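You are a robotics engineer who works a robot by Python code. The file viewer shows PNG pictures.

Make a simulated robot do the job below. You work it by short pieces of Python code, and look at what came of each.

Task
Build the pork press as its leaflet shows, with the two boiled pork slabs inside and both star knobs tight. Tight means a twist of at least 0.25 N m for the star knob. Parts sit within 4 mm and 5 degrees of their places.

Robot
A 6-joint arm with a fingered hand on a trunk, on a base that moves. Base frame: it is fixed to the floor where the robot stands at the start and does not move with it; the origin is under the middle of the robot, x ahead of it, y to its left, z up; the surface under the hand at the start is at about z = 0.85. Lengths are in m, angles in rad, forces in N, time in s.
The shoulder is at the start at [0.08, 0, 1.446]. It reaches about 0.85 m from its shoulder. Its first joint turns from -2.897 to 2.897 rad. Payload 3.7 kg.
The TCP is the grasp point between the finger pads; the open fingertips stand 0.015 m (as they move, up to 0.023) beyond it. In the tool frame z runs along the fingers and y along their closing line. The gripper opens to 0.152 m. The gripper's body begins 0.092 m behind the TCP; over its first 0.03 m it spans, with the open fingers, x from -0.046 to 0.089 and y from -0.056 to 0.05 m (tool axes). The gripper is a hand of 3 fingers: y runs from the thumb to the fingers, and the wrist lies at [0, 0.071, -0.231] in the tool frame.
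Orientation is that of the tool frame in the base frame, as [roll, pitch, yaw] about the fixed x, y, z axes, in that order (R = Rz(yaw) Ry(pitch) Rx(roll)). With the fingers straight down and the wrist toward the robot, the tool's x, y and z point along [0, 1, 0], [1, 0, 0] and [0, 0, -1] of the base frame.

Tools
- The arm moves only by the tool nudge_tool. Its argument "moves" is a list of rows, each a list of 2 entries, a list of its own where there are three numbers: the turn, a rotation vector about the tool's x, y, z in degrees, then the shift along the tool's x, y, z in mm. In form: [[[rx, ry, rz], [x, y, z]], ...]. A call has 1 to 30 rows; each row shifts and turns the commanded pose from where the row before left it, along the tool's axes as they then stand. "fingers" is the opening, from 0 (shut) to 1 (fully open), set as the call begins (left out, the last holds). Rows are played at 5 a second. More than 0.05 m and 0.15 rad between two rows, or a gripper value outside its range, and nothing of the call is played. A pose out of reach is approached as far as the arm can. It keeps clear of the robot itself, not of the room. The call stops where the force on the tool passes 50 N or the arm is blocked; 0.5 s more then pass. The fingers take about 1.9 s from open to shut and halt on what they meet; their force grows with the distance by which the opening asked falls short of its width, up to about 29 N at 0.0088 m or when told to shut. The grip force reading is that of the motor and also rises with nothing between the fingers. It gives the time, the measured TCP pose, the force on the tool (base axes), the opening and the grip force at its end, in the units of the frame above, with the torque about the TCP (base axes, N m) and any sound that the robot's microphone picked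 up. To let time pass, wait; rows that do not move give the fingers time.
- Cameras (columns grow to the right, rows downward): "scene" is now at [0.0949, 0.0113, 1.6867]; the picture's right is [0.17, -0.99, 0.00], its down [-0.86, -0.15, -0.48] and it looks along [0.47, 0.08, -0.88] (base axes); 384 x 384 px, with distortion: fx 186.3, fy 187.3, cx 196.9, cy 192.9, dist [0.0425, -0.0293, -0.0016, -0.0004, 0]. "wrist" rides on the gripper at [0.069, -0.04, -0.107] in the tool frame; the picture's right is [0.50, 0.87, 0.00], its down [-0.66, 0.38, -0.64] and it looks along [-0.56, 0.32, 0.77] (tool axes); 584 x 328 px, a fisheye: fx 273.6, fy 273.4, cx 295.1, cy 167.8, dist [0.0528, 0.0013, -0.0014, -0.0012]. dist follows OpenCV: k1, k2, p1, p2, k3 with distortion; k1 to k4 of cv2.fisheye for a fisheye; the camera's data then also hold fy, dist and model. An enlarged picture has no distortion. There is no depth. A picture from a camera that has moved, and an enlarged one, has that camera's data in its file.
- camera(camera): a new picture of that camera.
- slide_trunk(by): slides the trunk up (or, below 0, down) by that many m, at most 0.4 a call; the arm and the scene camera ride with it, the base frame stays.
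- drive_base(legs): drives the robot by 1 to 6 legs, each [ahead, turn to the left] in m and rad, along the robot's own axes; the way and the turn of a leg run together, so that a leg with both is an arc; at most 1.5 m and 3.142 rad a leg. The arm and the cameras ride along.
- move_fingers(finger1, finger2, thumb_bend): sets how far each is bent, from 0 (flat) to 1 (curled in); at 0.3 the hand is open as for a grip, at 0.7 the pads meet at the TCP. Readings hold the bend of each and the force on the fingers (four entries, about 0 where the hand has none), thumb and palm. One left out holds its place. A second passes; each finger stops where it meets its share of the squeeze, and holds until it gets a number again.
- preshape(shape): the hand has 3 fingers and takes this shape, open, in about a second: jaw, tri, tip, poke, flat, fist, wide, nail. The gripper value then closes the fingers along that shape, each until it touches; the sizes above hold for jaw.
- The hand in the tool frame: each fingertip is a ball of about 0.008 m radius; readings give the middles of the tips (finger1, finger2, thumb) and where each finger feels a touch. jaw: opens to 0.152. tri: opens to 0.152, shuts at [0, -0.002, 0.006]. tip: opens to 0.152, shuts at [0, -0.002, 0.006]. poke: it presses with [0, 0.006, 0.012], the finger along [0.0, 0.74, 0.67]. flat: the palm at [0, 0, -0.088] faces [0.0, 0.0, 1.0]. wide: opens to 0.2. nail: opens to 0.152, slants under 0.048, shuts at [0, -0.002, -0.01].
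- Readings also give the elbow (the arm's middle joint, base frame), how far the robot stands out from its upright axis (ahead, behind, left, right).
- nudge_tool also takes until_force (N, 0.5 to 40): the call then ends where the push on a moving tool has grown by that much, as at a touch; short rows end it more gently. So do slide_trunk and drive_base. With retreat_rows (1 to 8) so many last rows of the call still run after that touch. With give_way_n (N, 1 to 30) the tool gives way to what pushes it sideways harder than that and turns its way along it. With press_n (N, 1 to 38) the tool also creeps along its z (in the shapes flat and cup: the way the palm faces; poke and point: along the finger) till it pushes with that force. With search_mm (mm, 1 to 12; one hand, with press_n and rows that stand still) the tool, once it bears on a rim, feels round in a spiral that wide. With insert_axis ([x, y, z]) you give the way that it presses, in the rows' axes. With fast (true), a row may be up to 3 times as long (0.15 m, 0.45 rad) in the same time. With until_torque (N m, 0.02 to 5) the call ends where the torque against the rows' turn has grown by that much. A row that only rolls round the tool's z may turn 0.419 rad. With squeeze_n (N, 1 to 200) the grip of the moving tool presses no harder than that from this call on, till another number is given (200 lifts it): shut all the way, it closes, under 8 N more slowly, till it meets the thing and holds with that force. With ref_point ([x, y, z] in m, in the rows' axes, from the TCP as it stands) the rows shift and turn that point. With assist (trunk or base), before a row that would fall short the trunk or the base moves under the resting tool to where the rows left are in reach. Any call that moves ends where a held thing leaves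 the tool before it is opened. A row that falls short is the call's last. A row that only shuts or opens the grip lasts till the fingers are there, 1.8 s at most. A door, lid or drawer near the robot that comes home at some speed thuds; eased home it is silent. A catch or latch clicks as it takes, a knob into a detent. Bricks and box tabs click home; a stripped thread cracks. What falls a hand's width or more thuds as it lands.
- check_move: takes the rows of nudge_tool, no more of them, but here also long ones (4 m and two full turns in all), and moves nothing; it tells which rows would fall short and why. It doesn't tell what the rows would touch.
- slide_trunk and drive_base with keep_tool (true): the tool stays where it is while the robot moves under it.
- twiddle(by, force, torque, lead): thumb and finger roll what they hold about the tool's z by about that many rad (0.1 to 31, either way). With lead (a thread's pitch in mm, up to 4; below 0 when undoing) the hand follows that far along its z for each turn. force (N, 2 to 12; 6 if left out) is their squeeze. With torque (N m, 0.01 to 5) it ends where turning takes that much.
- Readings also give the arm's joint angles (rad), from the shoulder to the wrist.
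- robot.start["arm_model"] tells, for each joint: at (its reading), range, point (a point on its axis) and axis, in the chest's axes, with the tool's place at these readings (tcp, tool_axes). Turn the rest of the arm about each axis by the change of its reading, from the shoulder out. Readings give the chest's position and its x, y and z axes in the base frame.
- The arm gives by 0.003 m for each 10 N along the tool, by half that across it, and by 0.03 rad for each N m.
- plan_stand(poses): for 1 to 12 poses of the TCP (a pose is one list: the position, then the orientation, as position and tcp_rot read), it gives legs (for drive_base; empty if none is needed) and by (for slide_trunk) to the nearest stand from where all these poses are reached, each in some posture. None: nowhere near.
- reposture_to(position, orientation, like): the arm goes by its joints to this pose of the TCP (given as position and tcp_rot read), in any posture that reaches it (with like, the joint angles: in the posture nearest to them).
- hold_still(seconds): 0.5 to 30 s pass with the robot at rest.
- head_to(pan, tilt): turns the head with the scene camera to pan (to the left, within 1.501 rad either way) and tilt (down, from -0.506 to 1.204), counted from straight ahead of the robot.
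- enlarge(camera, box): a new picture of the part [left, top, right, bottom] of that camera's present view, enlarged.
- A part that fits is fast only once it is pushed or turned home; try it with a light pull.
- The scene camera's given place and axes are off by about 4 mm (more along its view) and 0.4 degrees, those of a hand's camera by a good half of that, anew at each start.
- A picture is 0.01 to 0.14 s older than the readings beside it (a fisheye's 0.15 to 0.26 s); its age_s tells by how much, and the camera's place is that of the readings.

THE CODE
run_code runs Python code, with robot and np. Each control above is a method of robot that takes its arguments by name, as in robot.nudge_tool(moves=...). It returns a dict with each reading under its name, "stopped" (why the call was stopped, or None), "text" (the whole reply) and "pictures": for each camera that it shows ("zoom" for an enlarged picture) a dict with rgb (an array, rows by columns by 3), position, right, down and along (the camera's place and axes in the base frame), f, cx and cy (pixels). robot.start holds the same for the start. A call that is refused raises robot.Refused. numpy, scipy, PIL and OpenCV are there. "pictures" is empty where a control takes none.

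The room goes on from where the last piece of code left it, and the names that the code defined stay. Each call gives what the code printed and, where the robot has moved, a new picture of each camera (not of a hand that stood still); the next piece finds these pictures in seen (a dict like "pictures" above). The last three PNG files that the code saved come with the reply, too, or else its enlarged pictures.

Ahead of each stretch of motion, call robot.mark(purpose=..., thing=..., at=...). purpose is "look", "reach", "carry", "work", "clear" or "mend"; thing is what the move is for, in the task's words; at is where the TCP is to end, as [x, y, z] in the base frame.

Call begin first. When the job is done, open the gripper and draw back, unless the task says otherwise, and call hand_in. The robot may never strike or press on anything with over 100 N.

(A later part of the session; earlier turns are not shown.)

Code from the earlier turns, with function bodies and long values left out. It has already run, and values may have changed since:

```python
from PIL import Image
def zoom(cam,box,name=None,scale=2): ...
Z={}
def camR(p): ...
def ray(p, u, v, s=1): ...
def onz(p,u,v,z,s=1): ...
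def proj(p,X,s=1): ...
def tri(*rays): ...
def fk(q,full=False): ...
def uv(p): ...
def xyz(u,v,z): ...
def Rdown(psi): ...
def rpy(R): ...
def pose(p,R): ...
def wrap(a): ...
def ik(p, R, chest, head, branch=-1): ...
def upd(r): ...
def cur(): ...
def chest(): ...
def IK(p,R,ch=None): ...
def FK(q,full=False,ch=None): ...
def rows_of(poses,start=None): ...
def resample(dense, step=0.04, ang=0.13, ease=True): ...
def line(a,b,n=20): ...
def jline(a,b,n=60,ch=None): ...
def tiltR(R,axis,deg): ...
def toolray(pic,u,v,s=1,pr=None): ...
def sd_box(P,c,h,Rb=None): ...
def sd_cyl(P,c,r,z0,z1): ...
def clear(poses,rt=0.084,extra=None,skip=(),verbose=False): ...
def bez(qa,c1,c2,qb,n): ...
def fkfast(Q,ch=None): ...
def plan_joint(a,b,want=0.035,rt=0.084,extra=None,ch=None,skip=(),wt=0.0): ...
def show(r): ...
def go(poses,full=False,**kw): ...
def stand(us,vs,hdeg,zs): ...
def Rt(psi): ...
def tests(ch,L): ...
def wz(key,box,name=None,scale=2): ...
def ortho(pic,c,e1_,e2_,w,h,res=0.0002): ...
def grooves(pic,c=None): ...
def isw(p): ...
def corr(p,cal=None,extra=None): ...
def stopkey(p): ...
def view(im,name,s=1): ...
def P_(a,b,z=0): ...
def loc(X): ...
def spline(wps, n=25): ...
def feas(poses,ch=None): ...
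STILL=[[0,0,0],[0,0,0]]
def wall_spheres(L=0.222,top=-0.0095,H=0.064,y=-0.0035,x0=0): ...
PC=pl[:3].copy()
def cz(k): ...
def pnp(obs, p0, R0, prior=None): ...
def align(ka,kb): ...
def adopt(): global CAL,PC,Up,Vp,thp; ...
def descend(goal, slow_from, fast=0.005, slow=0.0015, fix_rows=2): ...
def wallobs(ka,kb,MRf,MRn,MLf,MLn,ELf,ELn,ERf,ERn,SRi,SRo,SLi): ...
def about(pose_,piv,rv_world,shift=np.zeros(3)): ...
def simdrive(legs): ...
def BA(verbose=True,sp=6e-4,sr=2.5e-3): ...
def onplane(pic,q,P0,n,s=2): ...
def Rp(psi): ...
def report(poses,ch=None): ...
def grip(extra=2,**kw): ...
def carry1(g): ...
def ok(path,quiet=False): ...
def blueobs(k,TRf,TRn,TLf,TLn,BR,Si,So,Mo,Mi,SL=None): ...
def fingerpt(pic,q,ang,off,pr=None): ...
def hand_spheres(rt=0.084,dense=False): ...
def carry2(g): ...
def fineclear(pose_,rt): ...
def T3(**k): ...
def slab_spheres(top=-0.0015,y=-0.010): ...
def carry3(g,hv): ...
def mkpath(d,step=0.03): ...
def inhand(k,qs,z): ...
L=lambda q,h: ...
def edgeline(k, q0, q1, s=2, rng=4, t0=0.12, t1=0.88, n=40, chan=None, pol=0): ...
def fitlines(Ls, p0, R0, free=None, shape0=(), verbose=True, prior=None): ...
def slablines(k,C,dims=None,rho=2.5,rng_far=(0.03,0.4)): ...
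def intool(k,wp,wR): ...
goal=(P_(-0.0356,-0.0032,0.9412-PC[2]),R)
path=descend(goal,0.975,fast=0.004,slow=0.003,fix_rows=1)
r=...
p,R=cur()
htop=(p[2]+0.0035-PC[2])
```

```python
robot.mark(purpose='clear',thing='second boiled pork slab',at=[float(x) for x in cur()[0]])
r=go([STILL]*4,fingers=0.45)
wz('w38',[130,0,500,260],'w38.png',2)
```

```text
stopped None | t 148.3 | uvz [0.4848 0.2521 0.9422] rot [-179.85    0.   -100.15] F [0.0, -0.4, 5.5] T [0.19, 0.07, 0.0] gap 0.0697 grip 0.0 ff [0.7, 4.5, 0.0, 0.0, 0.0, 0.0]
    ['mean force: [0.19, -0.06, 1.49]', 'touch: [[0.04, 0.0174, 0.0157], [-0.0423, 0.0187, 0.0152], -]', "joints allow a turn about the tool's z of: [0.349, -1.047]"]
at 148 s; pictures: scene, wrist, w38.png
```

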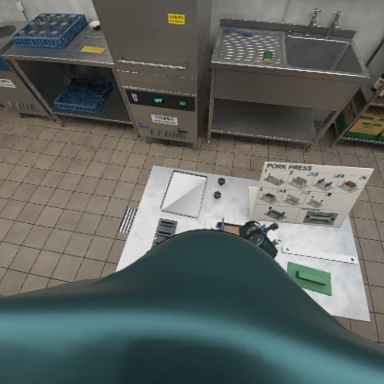

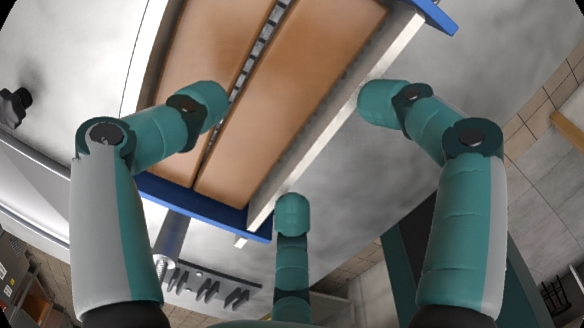

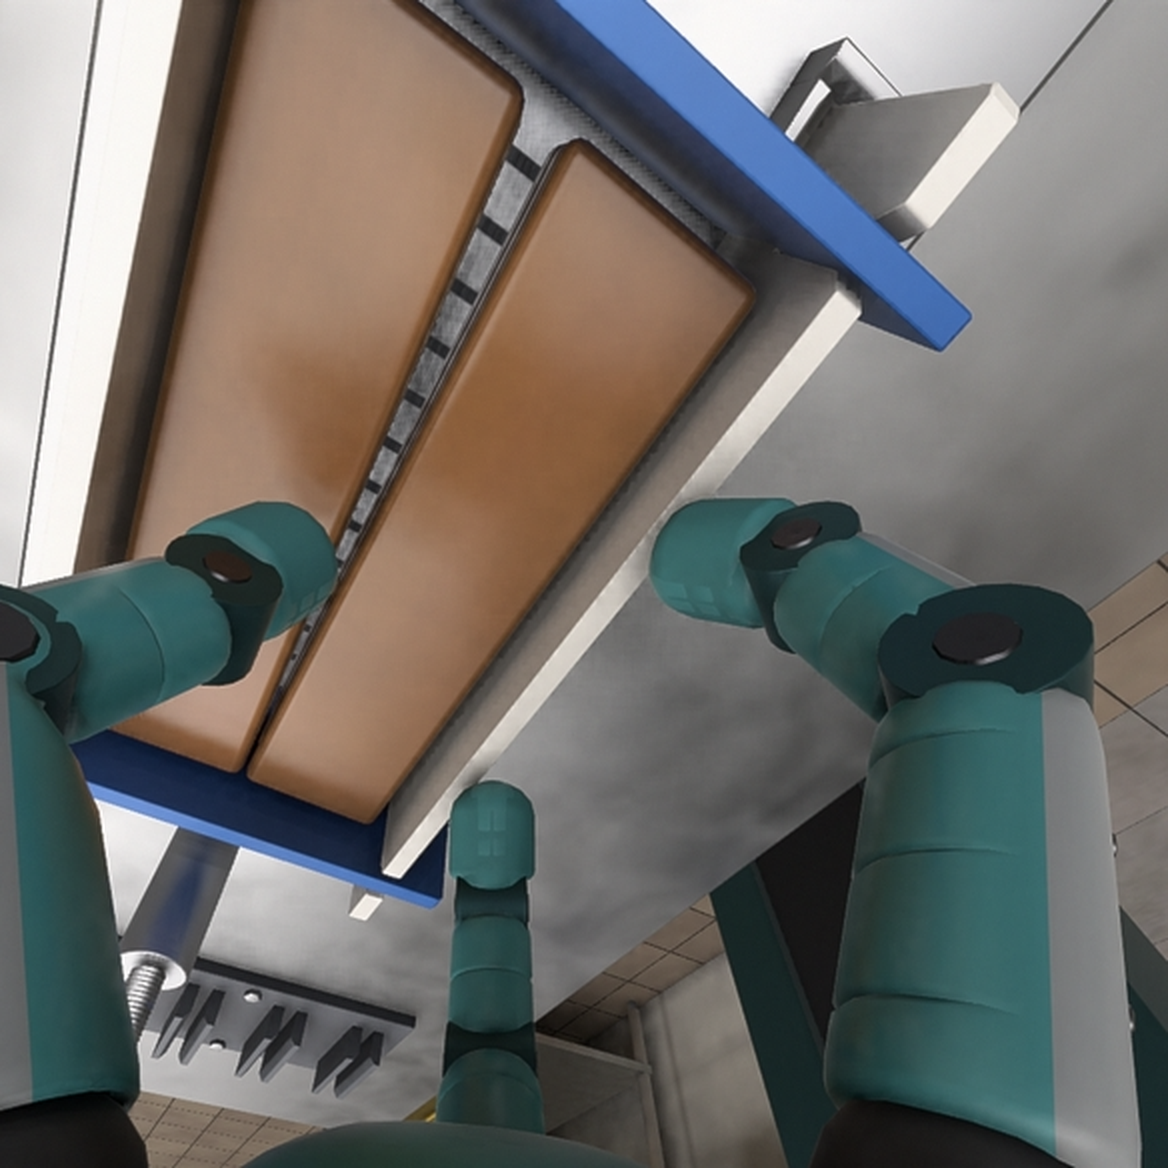

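```python
w=cz('w38')
Q=np.array([L(q,0.046) for q in [(245,778),(372,826),(574,136),(758,292)]]); print(Q,Q.mean(0))
print('1st slab',L((525,88),0.046),L((238,774),0.046))
print('near wall outer',L((863,297),0.064),L((400,878),0.064),'inner',L((838,277),0.064),L((383,872),0.064))
print('blueR near end',L((940,351),0.064),L((972,316),0.064))
print('blueL',L((90,783),0.064),L((97,799),0.064),L((432,909),0.064),L((442,899),0.064))
Z['s38']=zoom('scene',[268,220,368,320],'s38.png',3)
Z['s38b']=zoom('scene',[245,155,380,235],'s38b.png',3)
```

```text
[[ -2.2  89.4  46. ]
 [-44.2  89.8  46. ]
 [ -4.3 -80.5  46. ]
 [-45.  -80.4  46. ]] [-23.925   4.575  46.   ]
1st slab [  5.4 -81.2  46. ] [ 0.1 88.8 46. ]
near wall outer [-53.5 -87.1  64. ] [-55.2  87.   64. ] inner [-48.  -86.9  64. ] [-49.5  86.9  64. ]
blueR near end [-70.6 -88.6  64. ] [-70.6 -94.4  64. ]
blueL [33.3 92.  64. ] [30.7 97.6 64. ] [-71.1  96.5  64. ] [-71.4  90.   64. ]
at 148 s; pictures: s38.png, s38b.png
```

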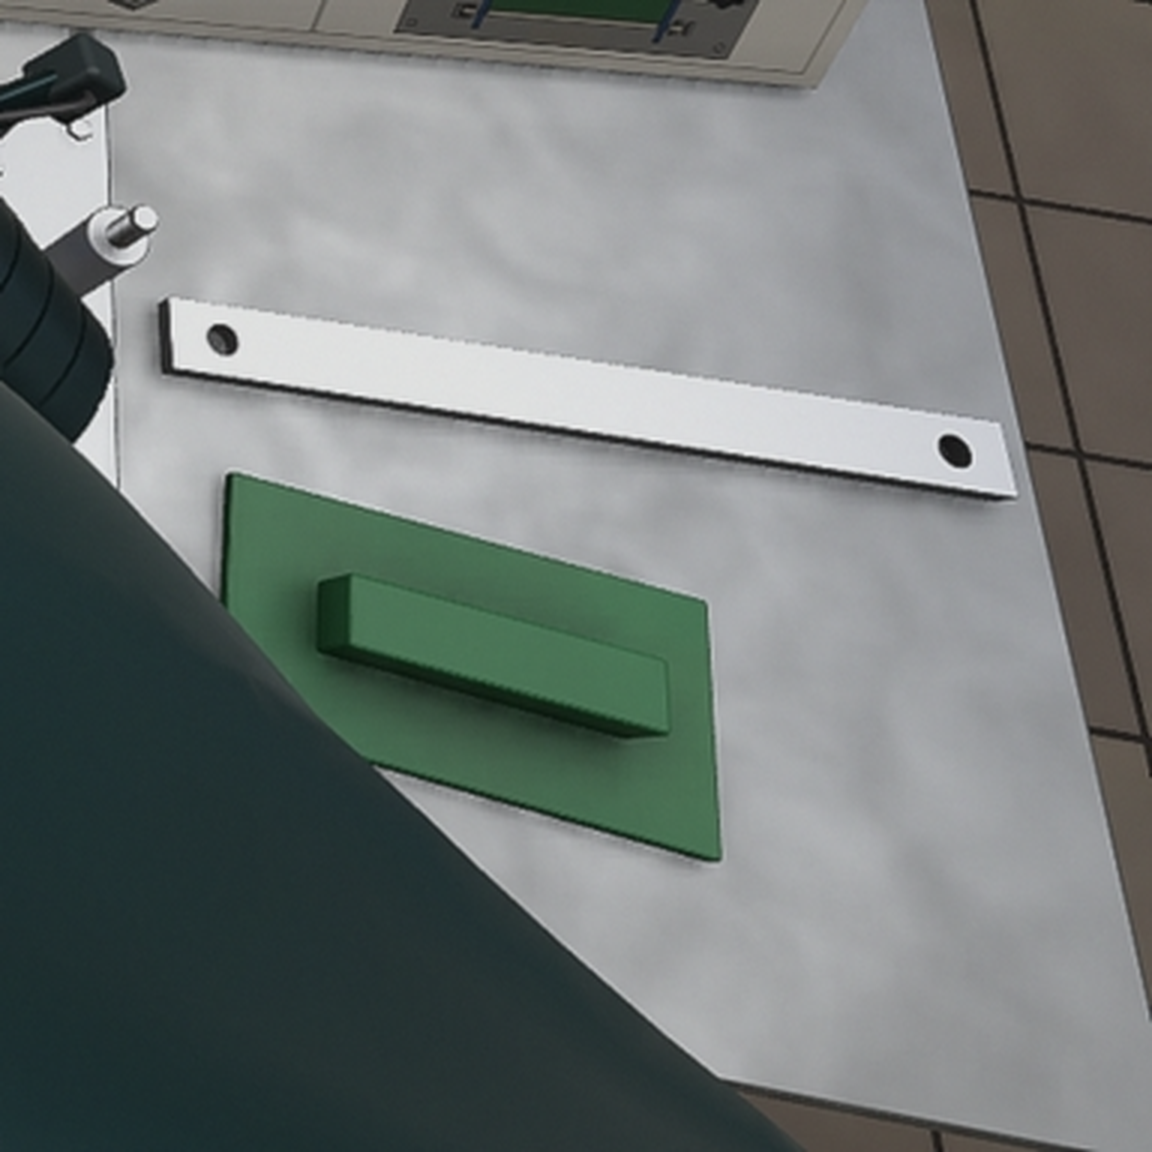

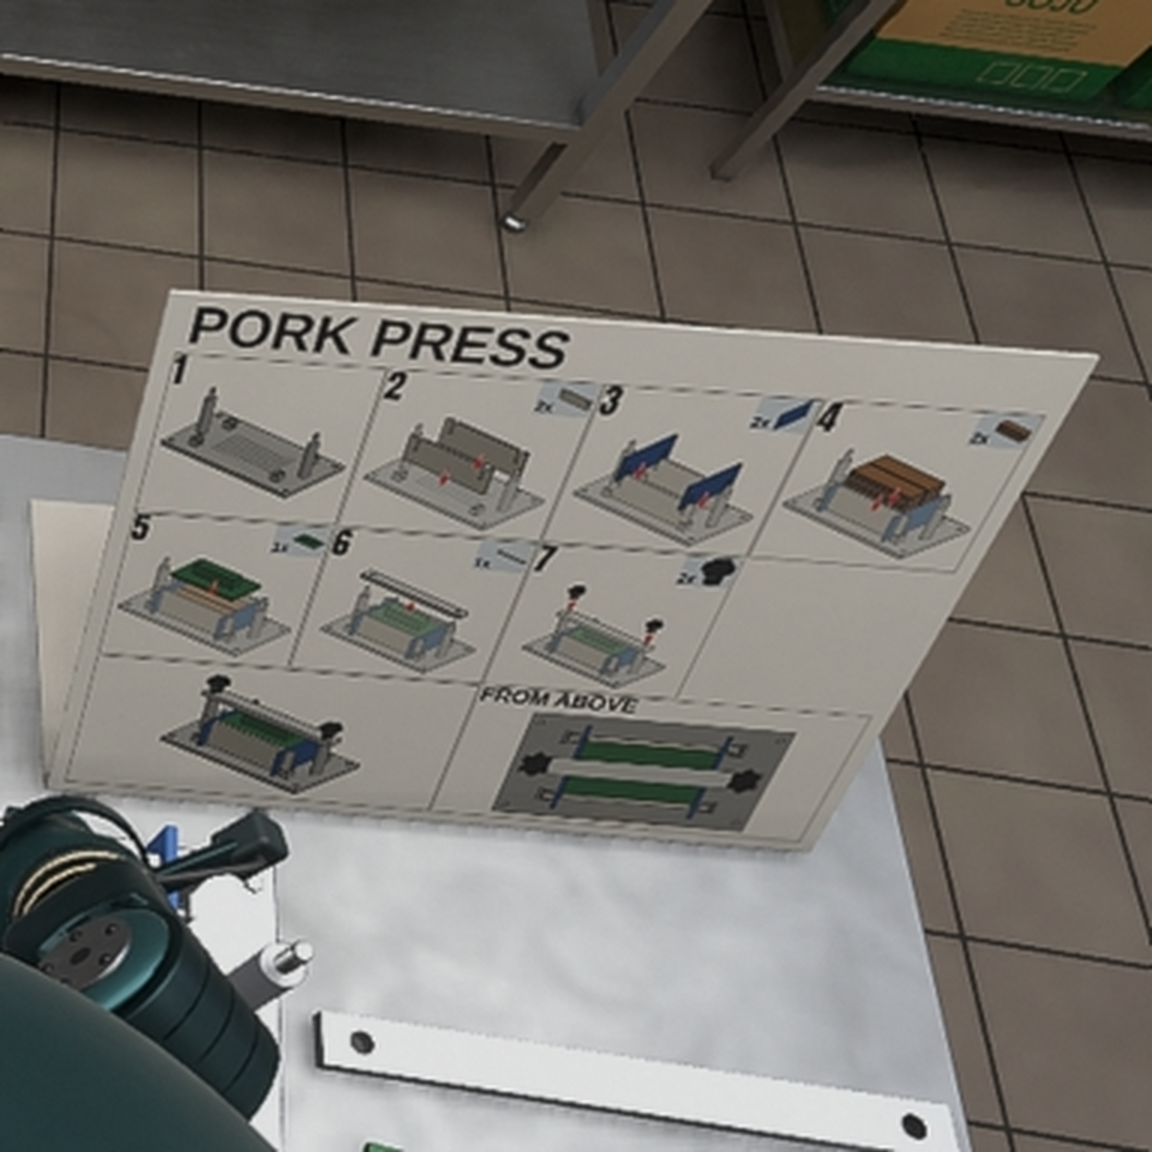

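```python
print(list(Z.keys()))
wz('w39L',[140,160,290,260],'w39L.png',2)
wz('w39R',[270,0,430,90],'w39R.png',2)
wz('w39',[130,0,500,260],'w39.png',2)
```

```text
['walls', 'base', 'tray', 'w0a', 'w0b', 'right', 'legs', 'legsR', 'h', 'h2', 's1', 'w1', 'baseR', 'lidbar', 'fin', 'w1a', 'w1b', 's1base', 's2base', 's2rack', 's2pork', 'w2a', 'w3', 'w3a', 'w3b', 'w4', 'w4a', 'w4b', 'w4c', 'w5', 'w5a', 'w5b', 'w5n', 'w5bn', 'w6', 'w6a', 'w6b', 'w6c', 'w7', 'w7a', 'w7b', 'w7c', 'w8a', 'w8b', 'w9', 'w9a', 'w9b', 'w10a', 'w10b', 'w11', 'w11a', 'w11b', 'w12a', 'w12b', 'w13a', 'w13b', 'w14', 'w14a', 'w14b', 'w14c', 's3pork', 's3right', 'w15', 'w15a', 'w15b', 'w16a', 'w17', 'w17a', 'w17b', 'w18', 'w18a', 'w19', 'w19a', 'w20a', 'w21', 'w21a', 'w22', 'w22a', 'w23a', 'w24', 'w25', 'w25a', 's4box', 'w26a', 'w27a', 'w28', 'w28a', 'w29a', 'w30a', 'w30b', 'w30c', 'leaf4', 'w31', 'w31a', 'w32', 'w32a', 'w33a', 'w34a', 'w35', 'w35a', 'w36', 'w37', 'w38', 's38', 's38b']
at 148 s; pictures: w39L.png, w39R.png, w39.png
```

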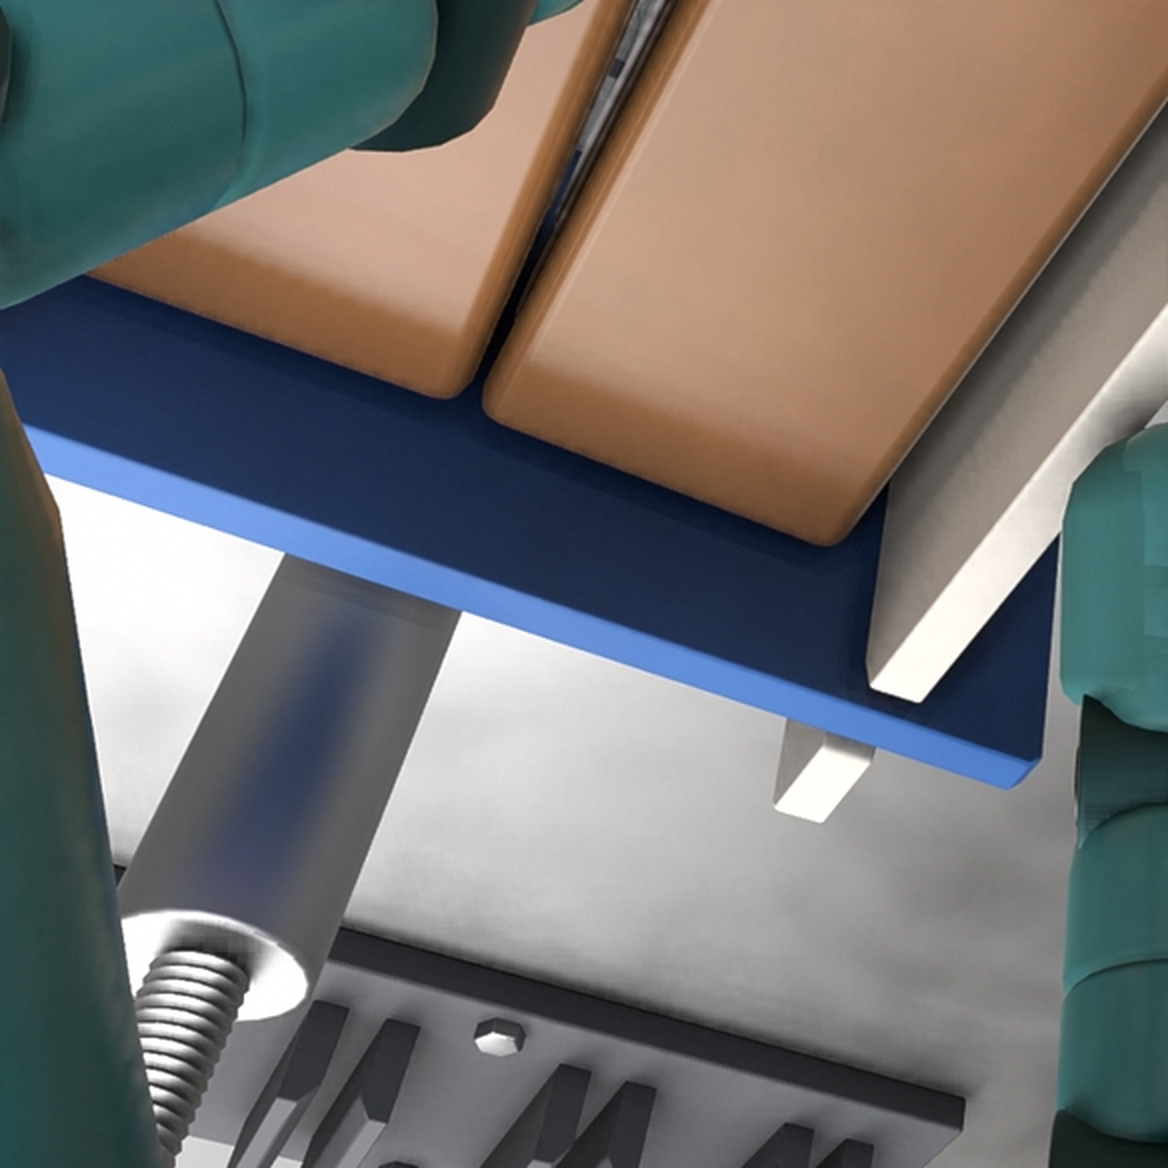

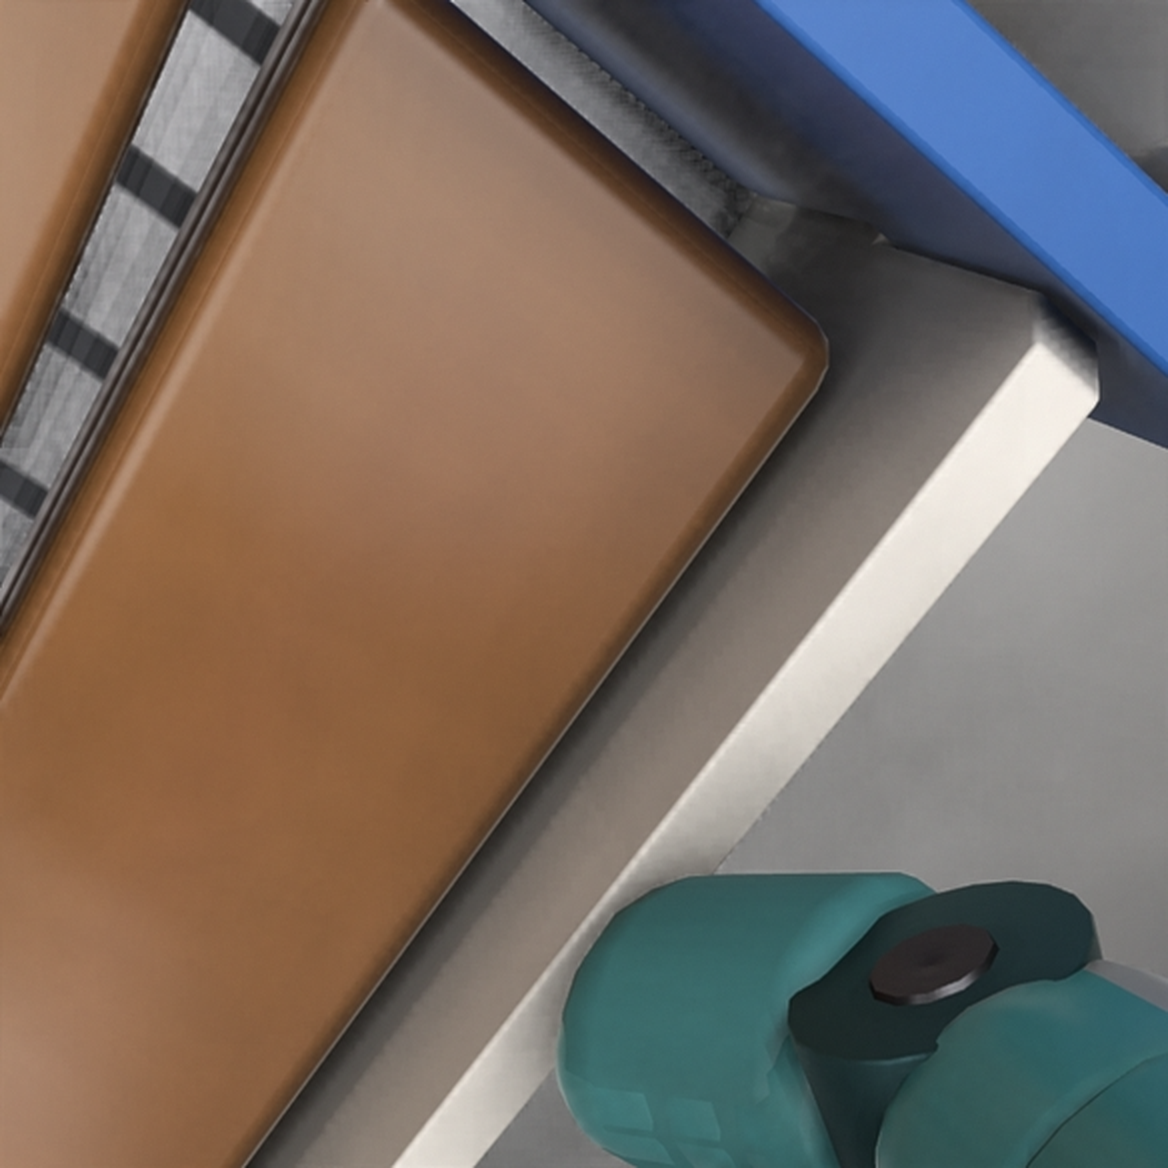

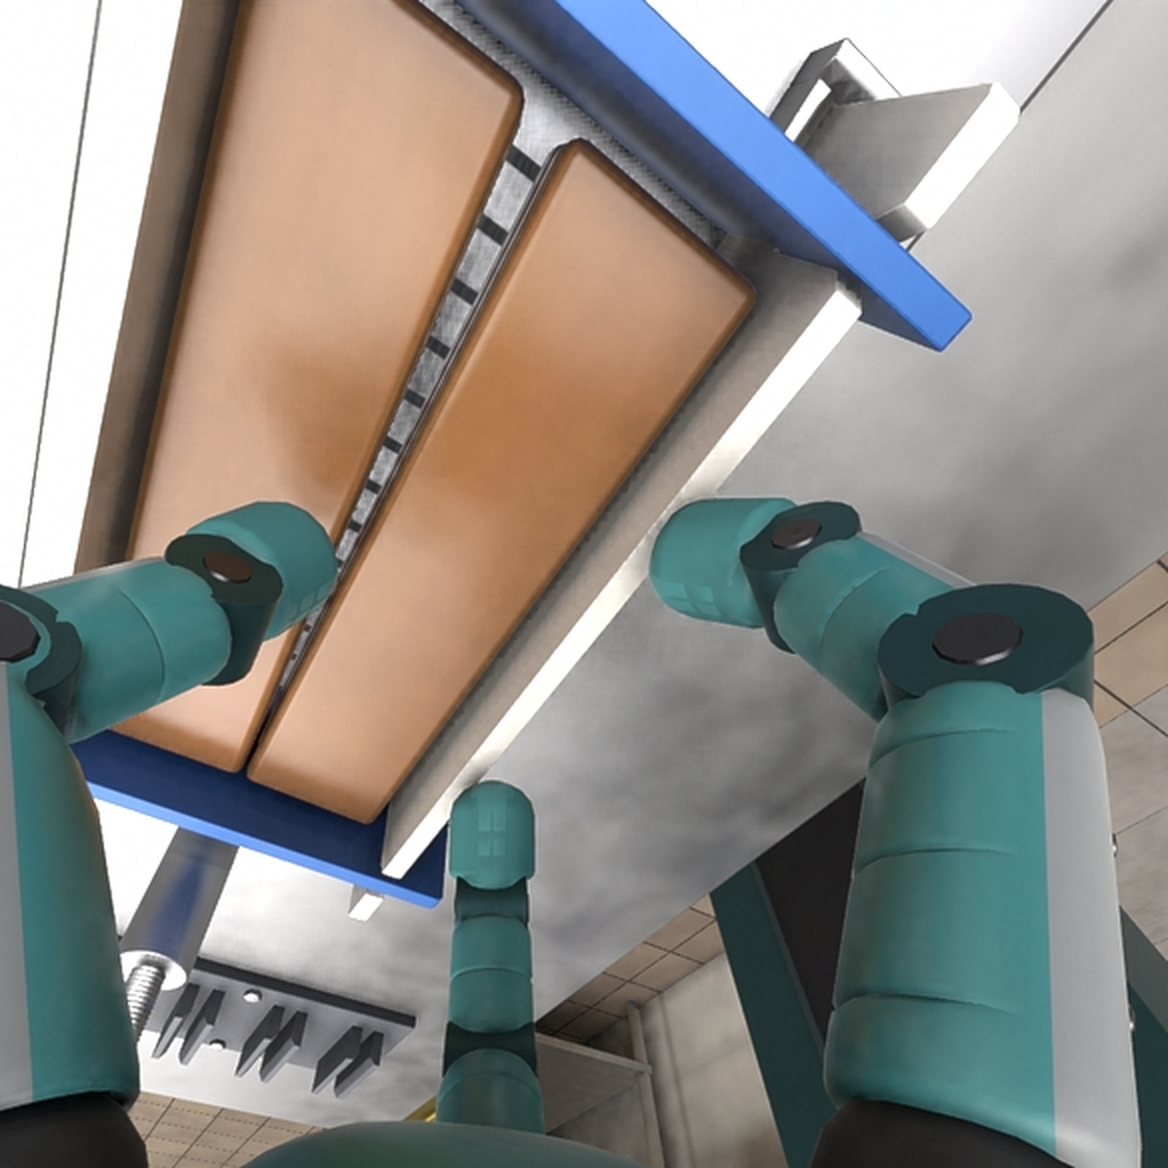

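```python
w=cz('w39'); print(loc(w['position']))
def gl(k,q0,q1,h,**kw):
    e=edgeline(k,q0,q1,**kw); c=cz(k)
    A=loc(onz(c,*e[1],PC[2]+h/1000)); B=loc(onz(c,*e[2],PC[2]+h/1000)); return A[:2].round(2),B[:2].round(2),e[3],round(e[4],2)
for i,q in enumerate([(523,163),(491,231),(463,291),(437,347),(414,398),(392,445),(373,486),(354,527)]):
    print(i,L(q,0),(i-5.5)*13.62)
print('s2 right',gl('w39',(588,141),(752,283),46))
print('s1 right',gl('w39',(420,0),(518,82),46))
print('s2 left',gl('w39',(250,781),(368,824),46))
print('s1 left',gl('w39',(120,728),(234,772),46))
print('blueR in',gl('w39',(555,0),(935,349),64,rng=2.5))
print('blueR out',gl('w39',(645,0),(970,312),64))
print('blueL in',gl('w39',(92,783),(436,898),64,rng=2.5))
print('blueL out',gl('w39',(97,799),(428,908),64,rng=2.5))
w=cz('w39L'); print('post',L((210,965),0.0855))
w=cz('w39'); print('post',L((153,970),0.0855), 'ear R',L((997,84),0.064),L((1018,108),0.064),'ear L',L((349,915),0.064),L((369,921),0.064))
for k in ['w30b','w30c','w29a']:
    view(Z[k]['rgb'],k+'.png',2); print(k,loc(cz(k)['position']))
```

```text
[  3.2694 -69.9704 186.047 ]
0 [  0.2 -74.7   0. ] -74.91
1 [  0.2 -61.    0. ] -61.29
2 [  0.1 -47.6   0. ] -47.669999999999995
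3 [  0.  -33.9   0. ] -34.05
4 [ -0.2 -20.3   0. ] -20.43
5 [-0.3 -6.4  0. ] -6.81
6 [-0.4  6.7  0. ] 6.81
7 [-0.5 20.9  0. ] 20.43
s2 right (array([-10.57, -81.24]), array([-38.22, -80.81]), 39, 0.07)
s1 right (array([ 21.59, -80.97]), array([  8.73, -81.33]), 40, 0.04)
s2 left (array([-8.31, 89.4 ]), array([-37.83,  89.83]), 40, 0.02)
s1 left (array([30.48, 89.82]), array([ 5.47, 89.25]), 40, 0.02)
blueR in (array([ -1.04, -88.46]), array([-58.25, -88.6 ]), 40, 0.08)
blueR out (array([-10.1 , -94.32]), array([-60.14, -94.52]), 33, 0.17)
blueL in (array([22.36, 91.61]), array([-55.26,  90.96]), 40, 0.03)
blueL out (array([20.29, 97.47]), array([-55.83,  96.83]), 40, 0.11)
post [ -0.8 137.9  85.5]
post [ -1.2 137.7  85.5] ear R [ -49.1 -112.6   64. ] [ -53.8 -112.6   64. ] ear L [-49.4 113.5  64. ] [-56.4 113.3  64. ]
w30b [ 47.877  -65.5266 185.7248]
w30c [ 47.877  -65.5266 185.7248]
w29a [ 47.8756 -65.5262 185.8271]
at 148 s; pictures: w30b.png, w30c.png, w29a.png
```

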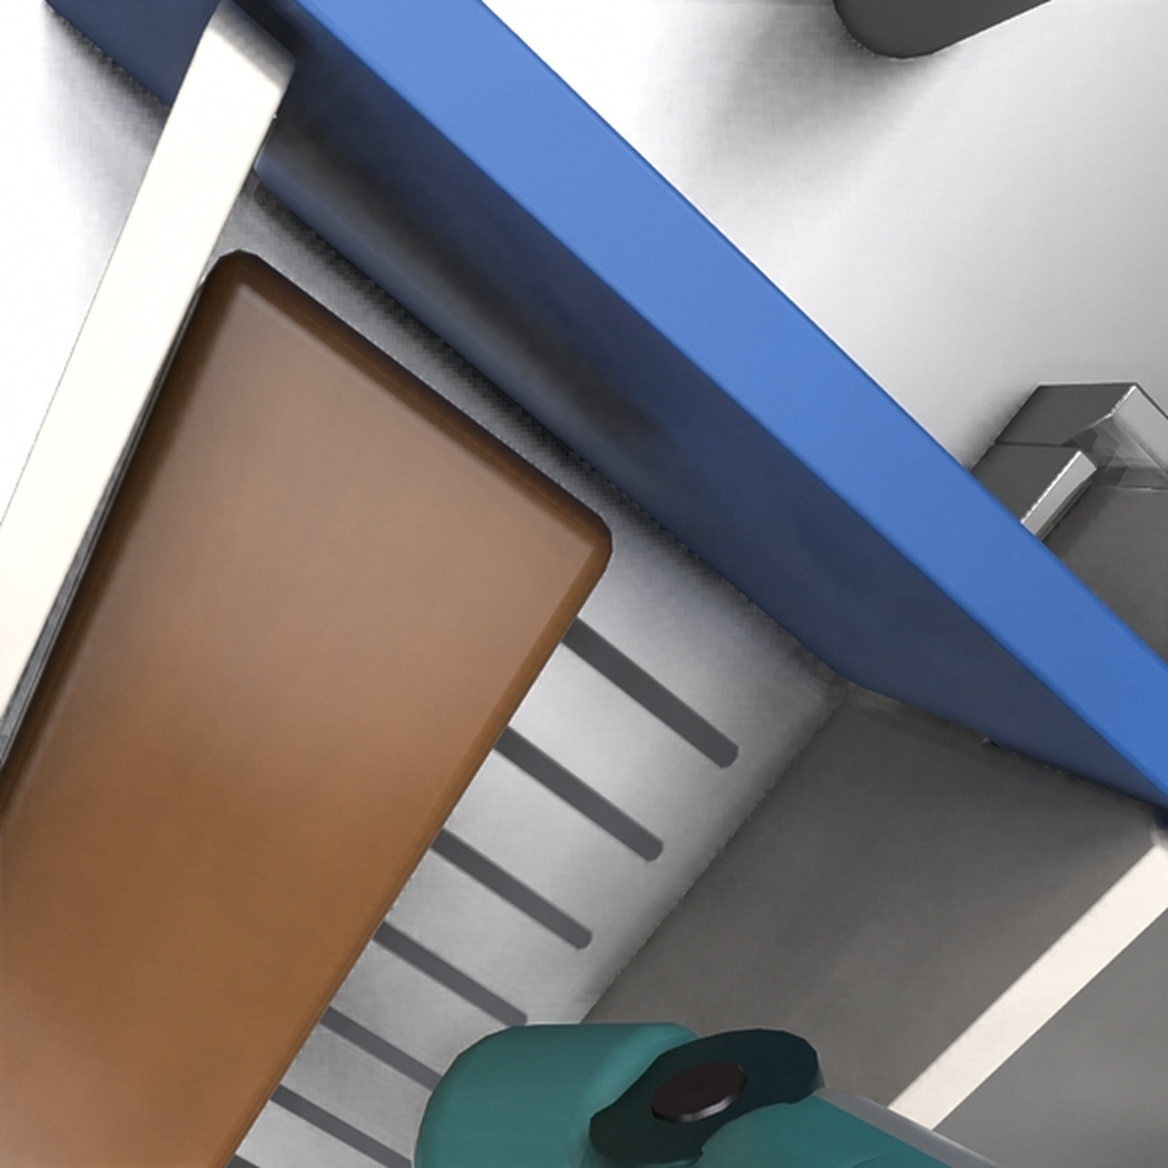

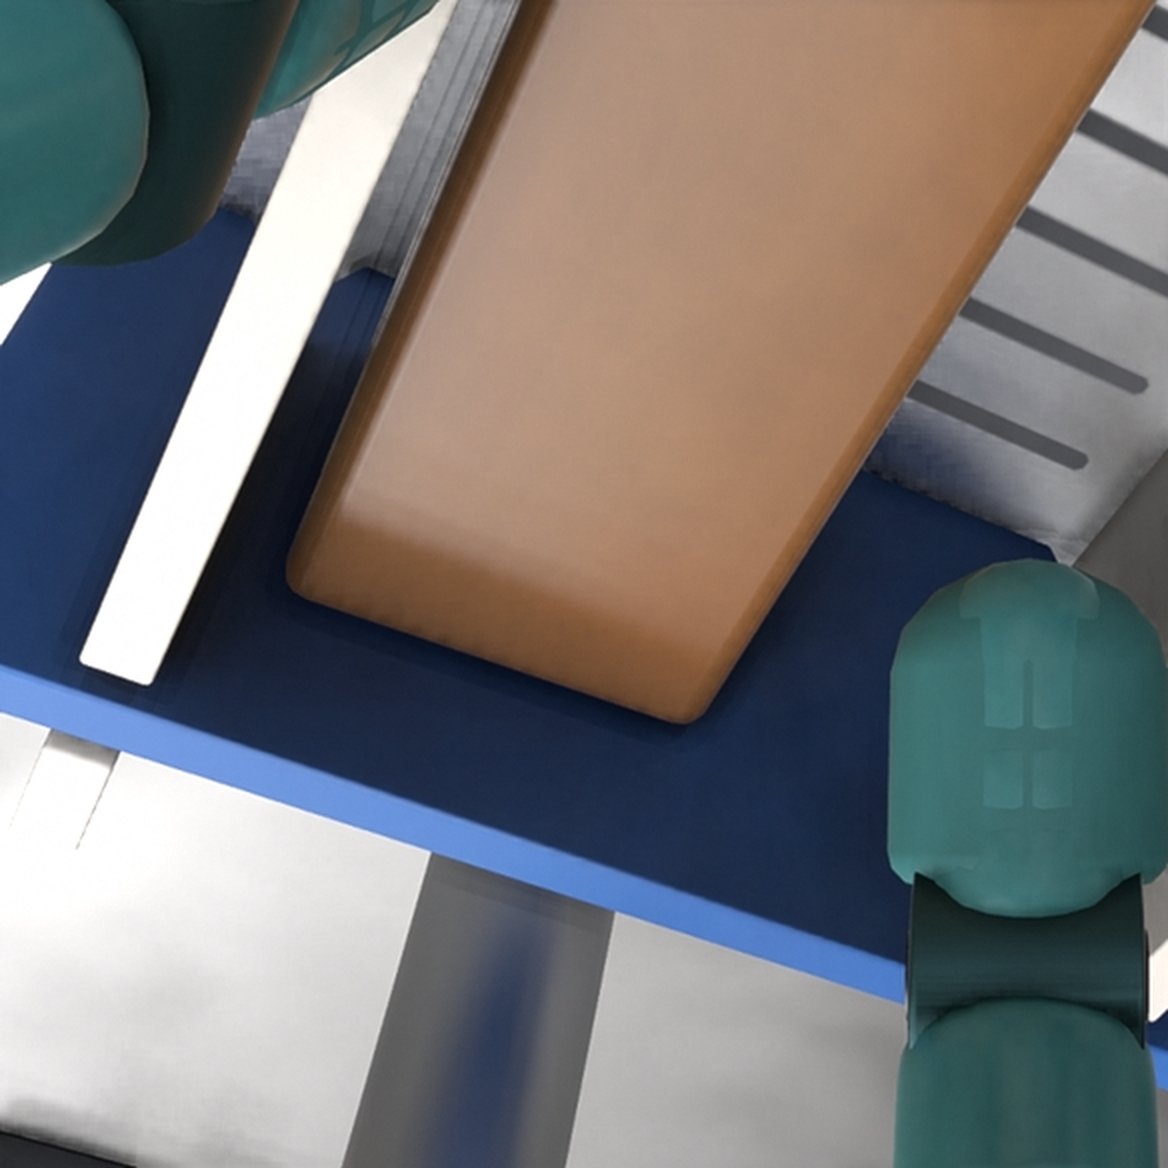

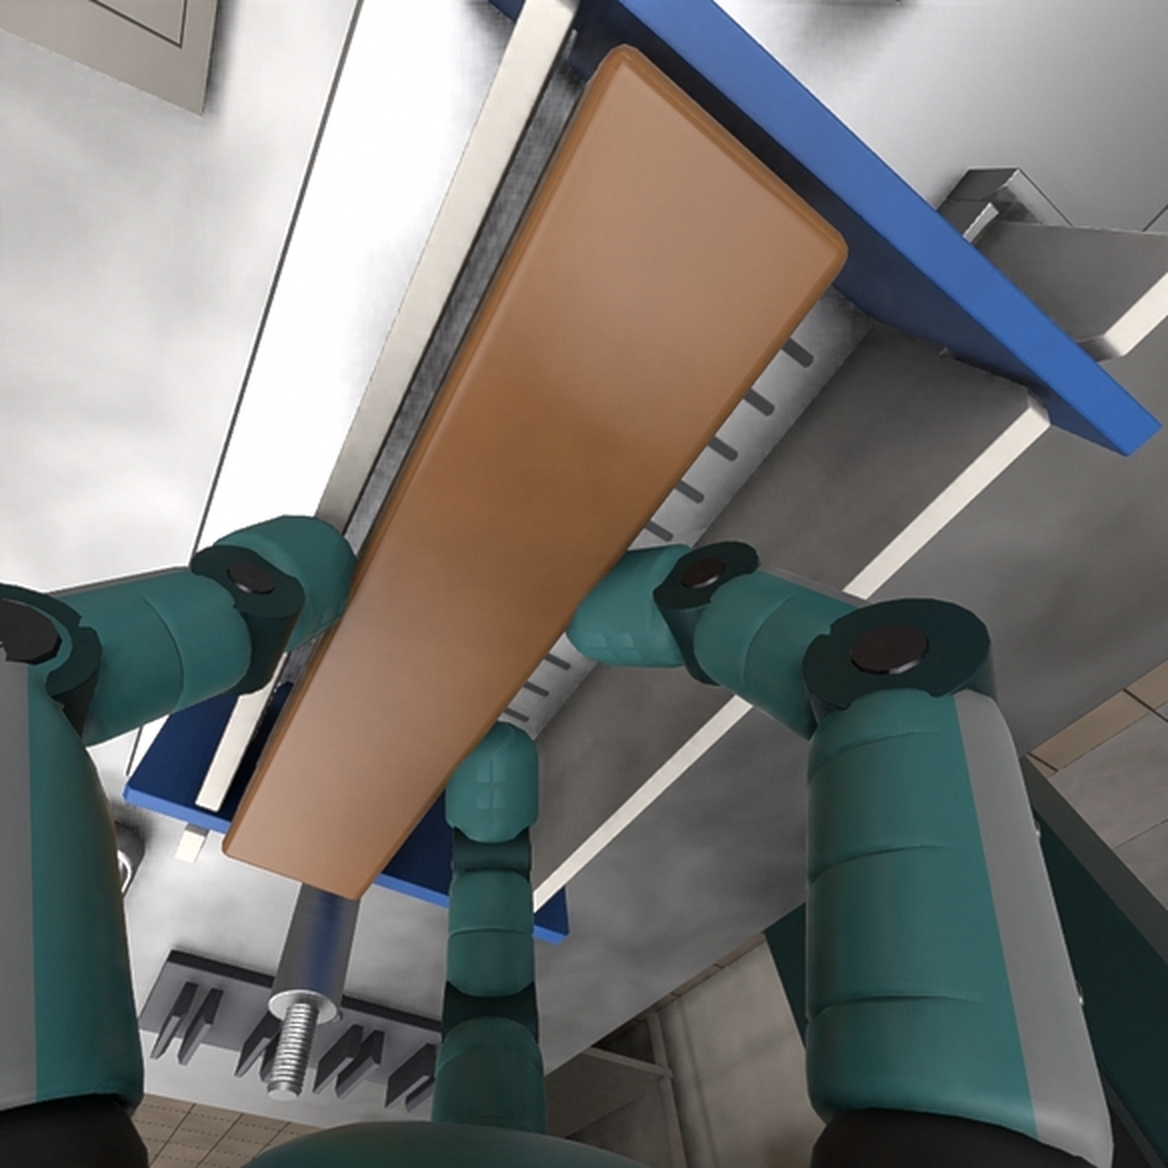

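```python
for k in ['tray','s2pork','s3pork','w22a','w23a','w24','w25a','w26a','w31a','w32a','s4box']:
    c=cz(k); print(k,uv(c['position']),round(c['f']),Z[k]['rgb'].shape)
view(Z['s3pork']['rgb'],'a.png',3); view(Z['s2pork']['rgb'],'b.png',3); view(Z['w31a']['rgb'],'c.png',2)
```

```text
tray [0.0913 0.0292 1.6925] 1028 (384, 384, 3)
s2pork [0.174  0.1782 1.6929] 900 (384, 384, 3)
s3pork [0.2655 0.4156 1.7212] 895 (384, 384, 3)
w22a [0.4348 0.1334 1.03  ] 411 (584, 584, 3)
w23a [0.4355 0.133  1.0292] 411 (584, 584, 3)
w24 [0.4353 0.1345 1.1161] 316 (584, 584, 3)
w25a [0.7551 0.6404 1.0591] 366 (584, 584, 3)
w26a [0.7535 0.6394 1.0086] 325 (584, 584, 3)
w31a [0.573  0.2274 1.0301] 325 (584, 584, 3)
w32a [0.5744 0.2225 1.0284] 325 (584, 584, 3)
s4box [0.2655 0.4158 1.7212] 950 (384, 384, 3)
at 148 s; pictures: a.png, b.png, c.png
```

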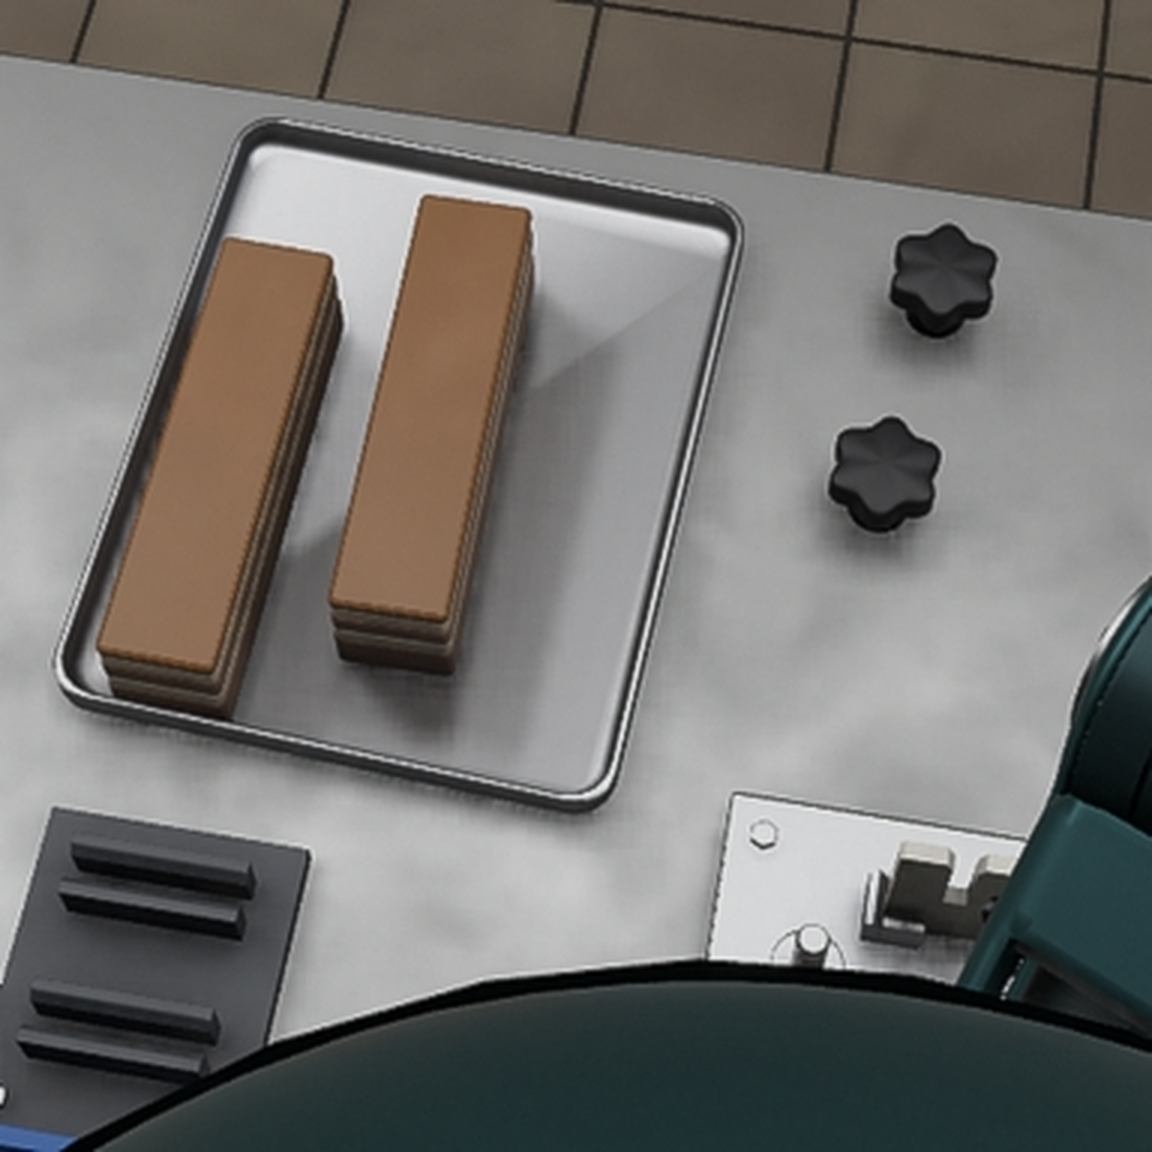

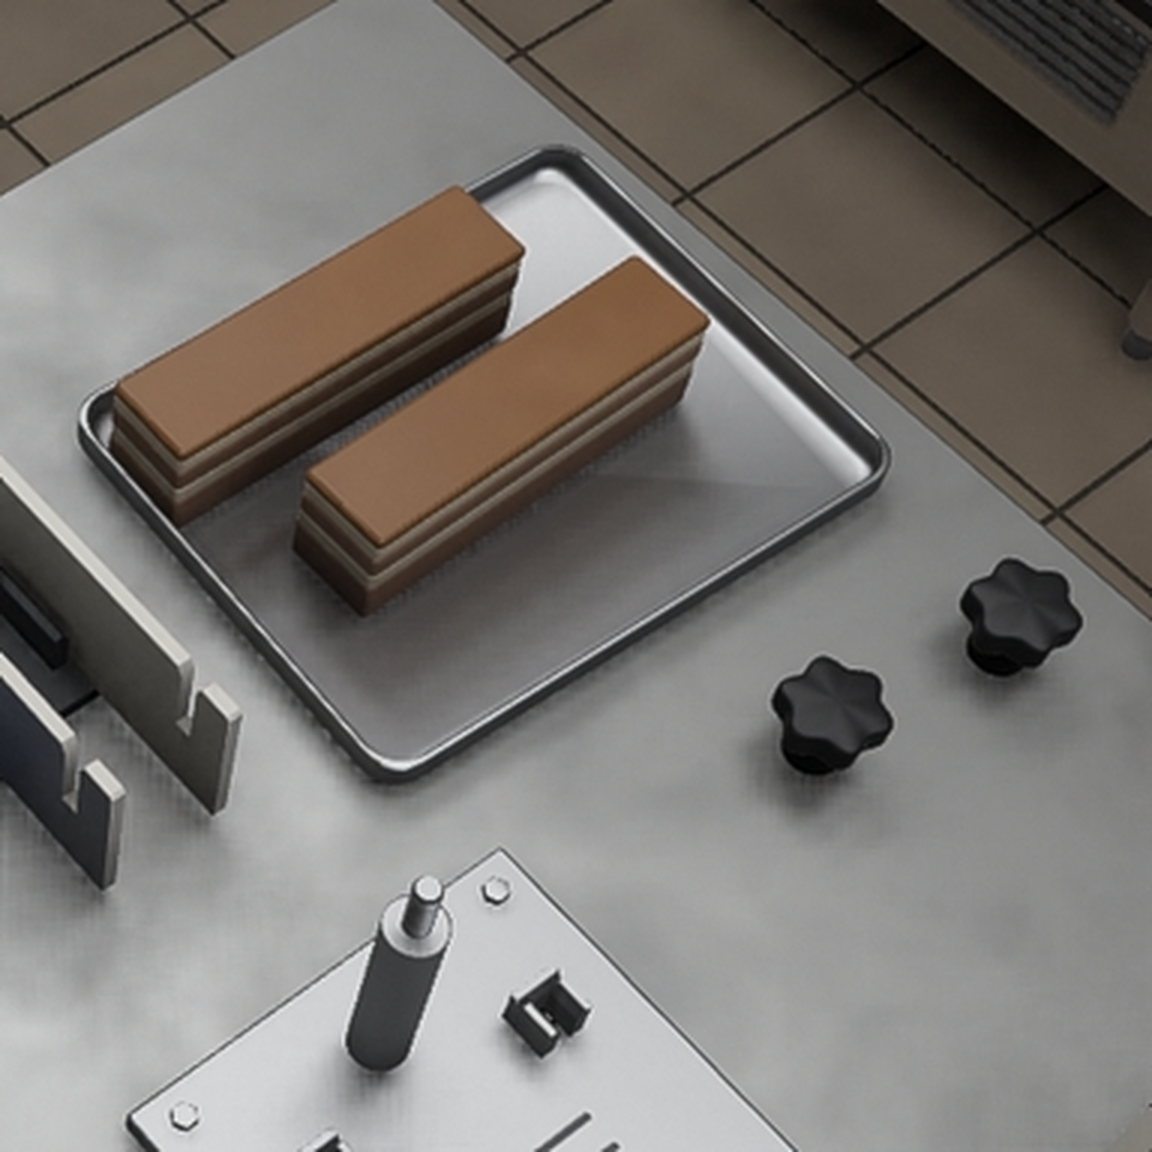

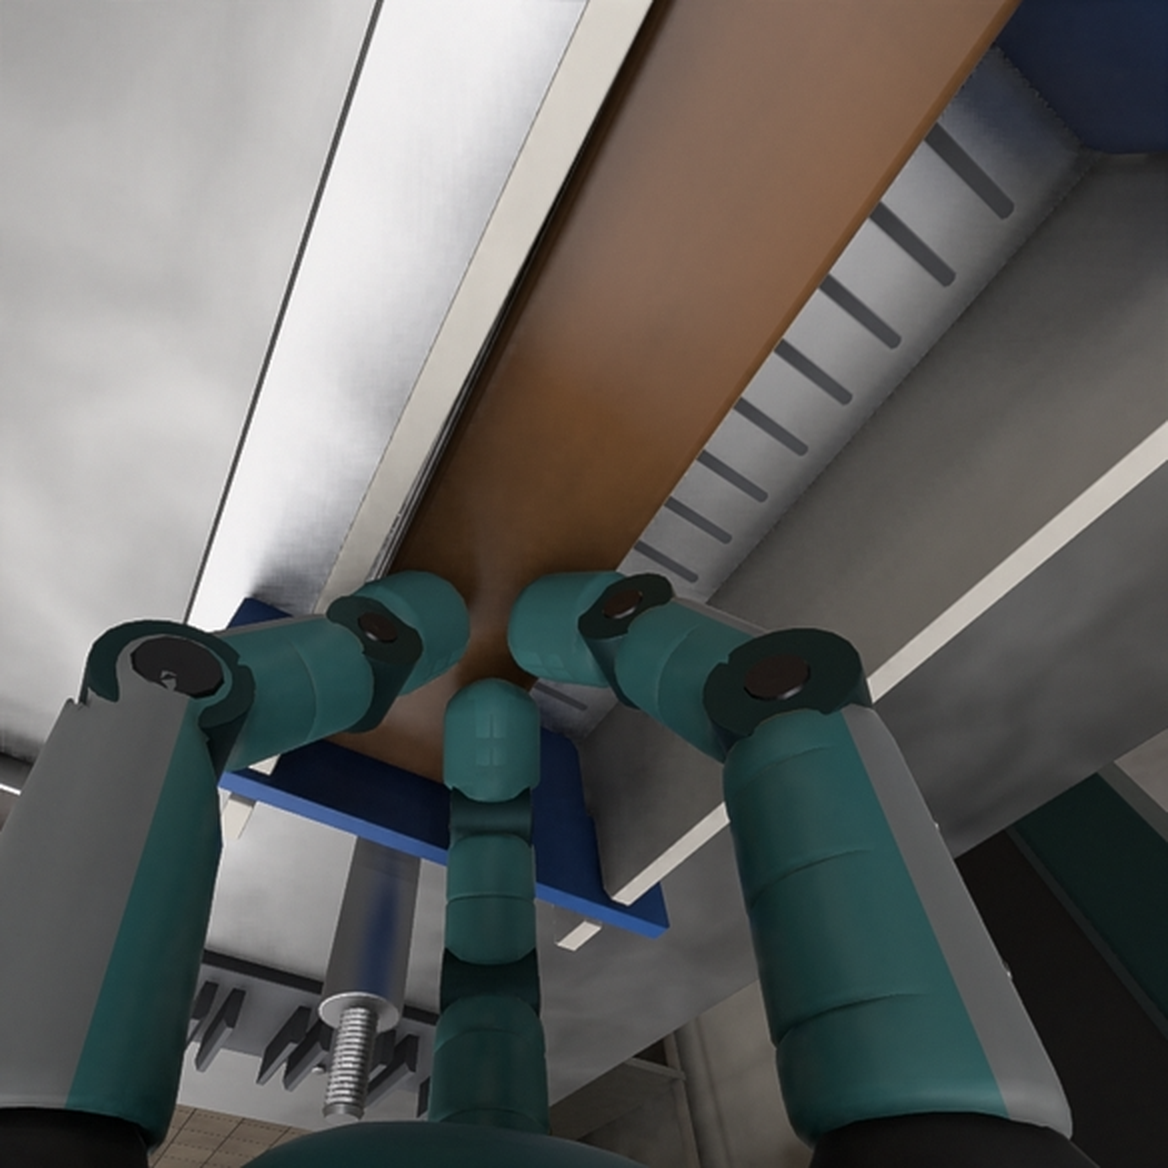

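```python
def ge(k,q0,q1,z,s=3,**kw):
    e=edgeline(k,q0,q1,s=s,**kw); c=cz(k)
    A=uv(onz(c,*e[1],z)); B=uv(onz(c,*e[2],z)); return np.array([A[:2],B[:2]])*1000
def dist(E,F):
    d=E[1]-E[0]; d/=np.linalg.norm(d); n=np.array([-d[1],d[0]]); return abs((F.mean(0)-E.mean(0))@n)
zt=0.903
for nm,k,far,near in [('s1','s3pork',((422,196),(528,208)),((331,606),(447,622))),('s2','s3pork',((226,238),(328,255)),((100,654),(213,671))),
                      ('s1','s2pork',((636,255),(711,320)),((306,480),(379,545))),('s2','s2pork',((460,185),(524,249)),((116,393),(183,459)))]:
    F=ge(k,*far,zt-0.0012,rng=2); N=ge(k,*near,zt-0.003,rng=2,chan=[1,0,-1])
    print(nm,k,F.round(1).tolist(),N.round(1).tolist(),dist(F,N).round(2))
im=Image.fromarray(Z['s3pork']['rgb']).crop((95,185,175,235)).resize((1200,750),Image.BICUBIC); im.save('a.png')
view(Z['w25a']['rgb'],'b.png',2); view(Z['w33a']['rgb'],'c.png',2)
```

```text
s1 s3pork [[799.0, 560.9], [799.1, 531.1]] [[631.7, 559.0], [632.0, 528.8]] 167.19
s2 s3pork [[768.6, 627.5], [767.8, 598.6]] [[601.5, 631.4], [600.6, 601.9]] 167.14
s1 s2pork [[800.8, 561.7], [800.4, 531.4]] [[633.3, 559.5], [633.9, 530.9]] 166.98
s2 s2pork [[770.5, 628.2], [769.5, 599.1]] [[603.1, 631.8], [602.4, 602.5]] 167.28
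at 148 s; pictures: a.png, b.png, c.png
```

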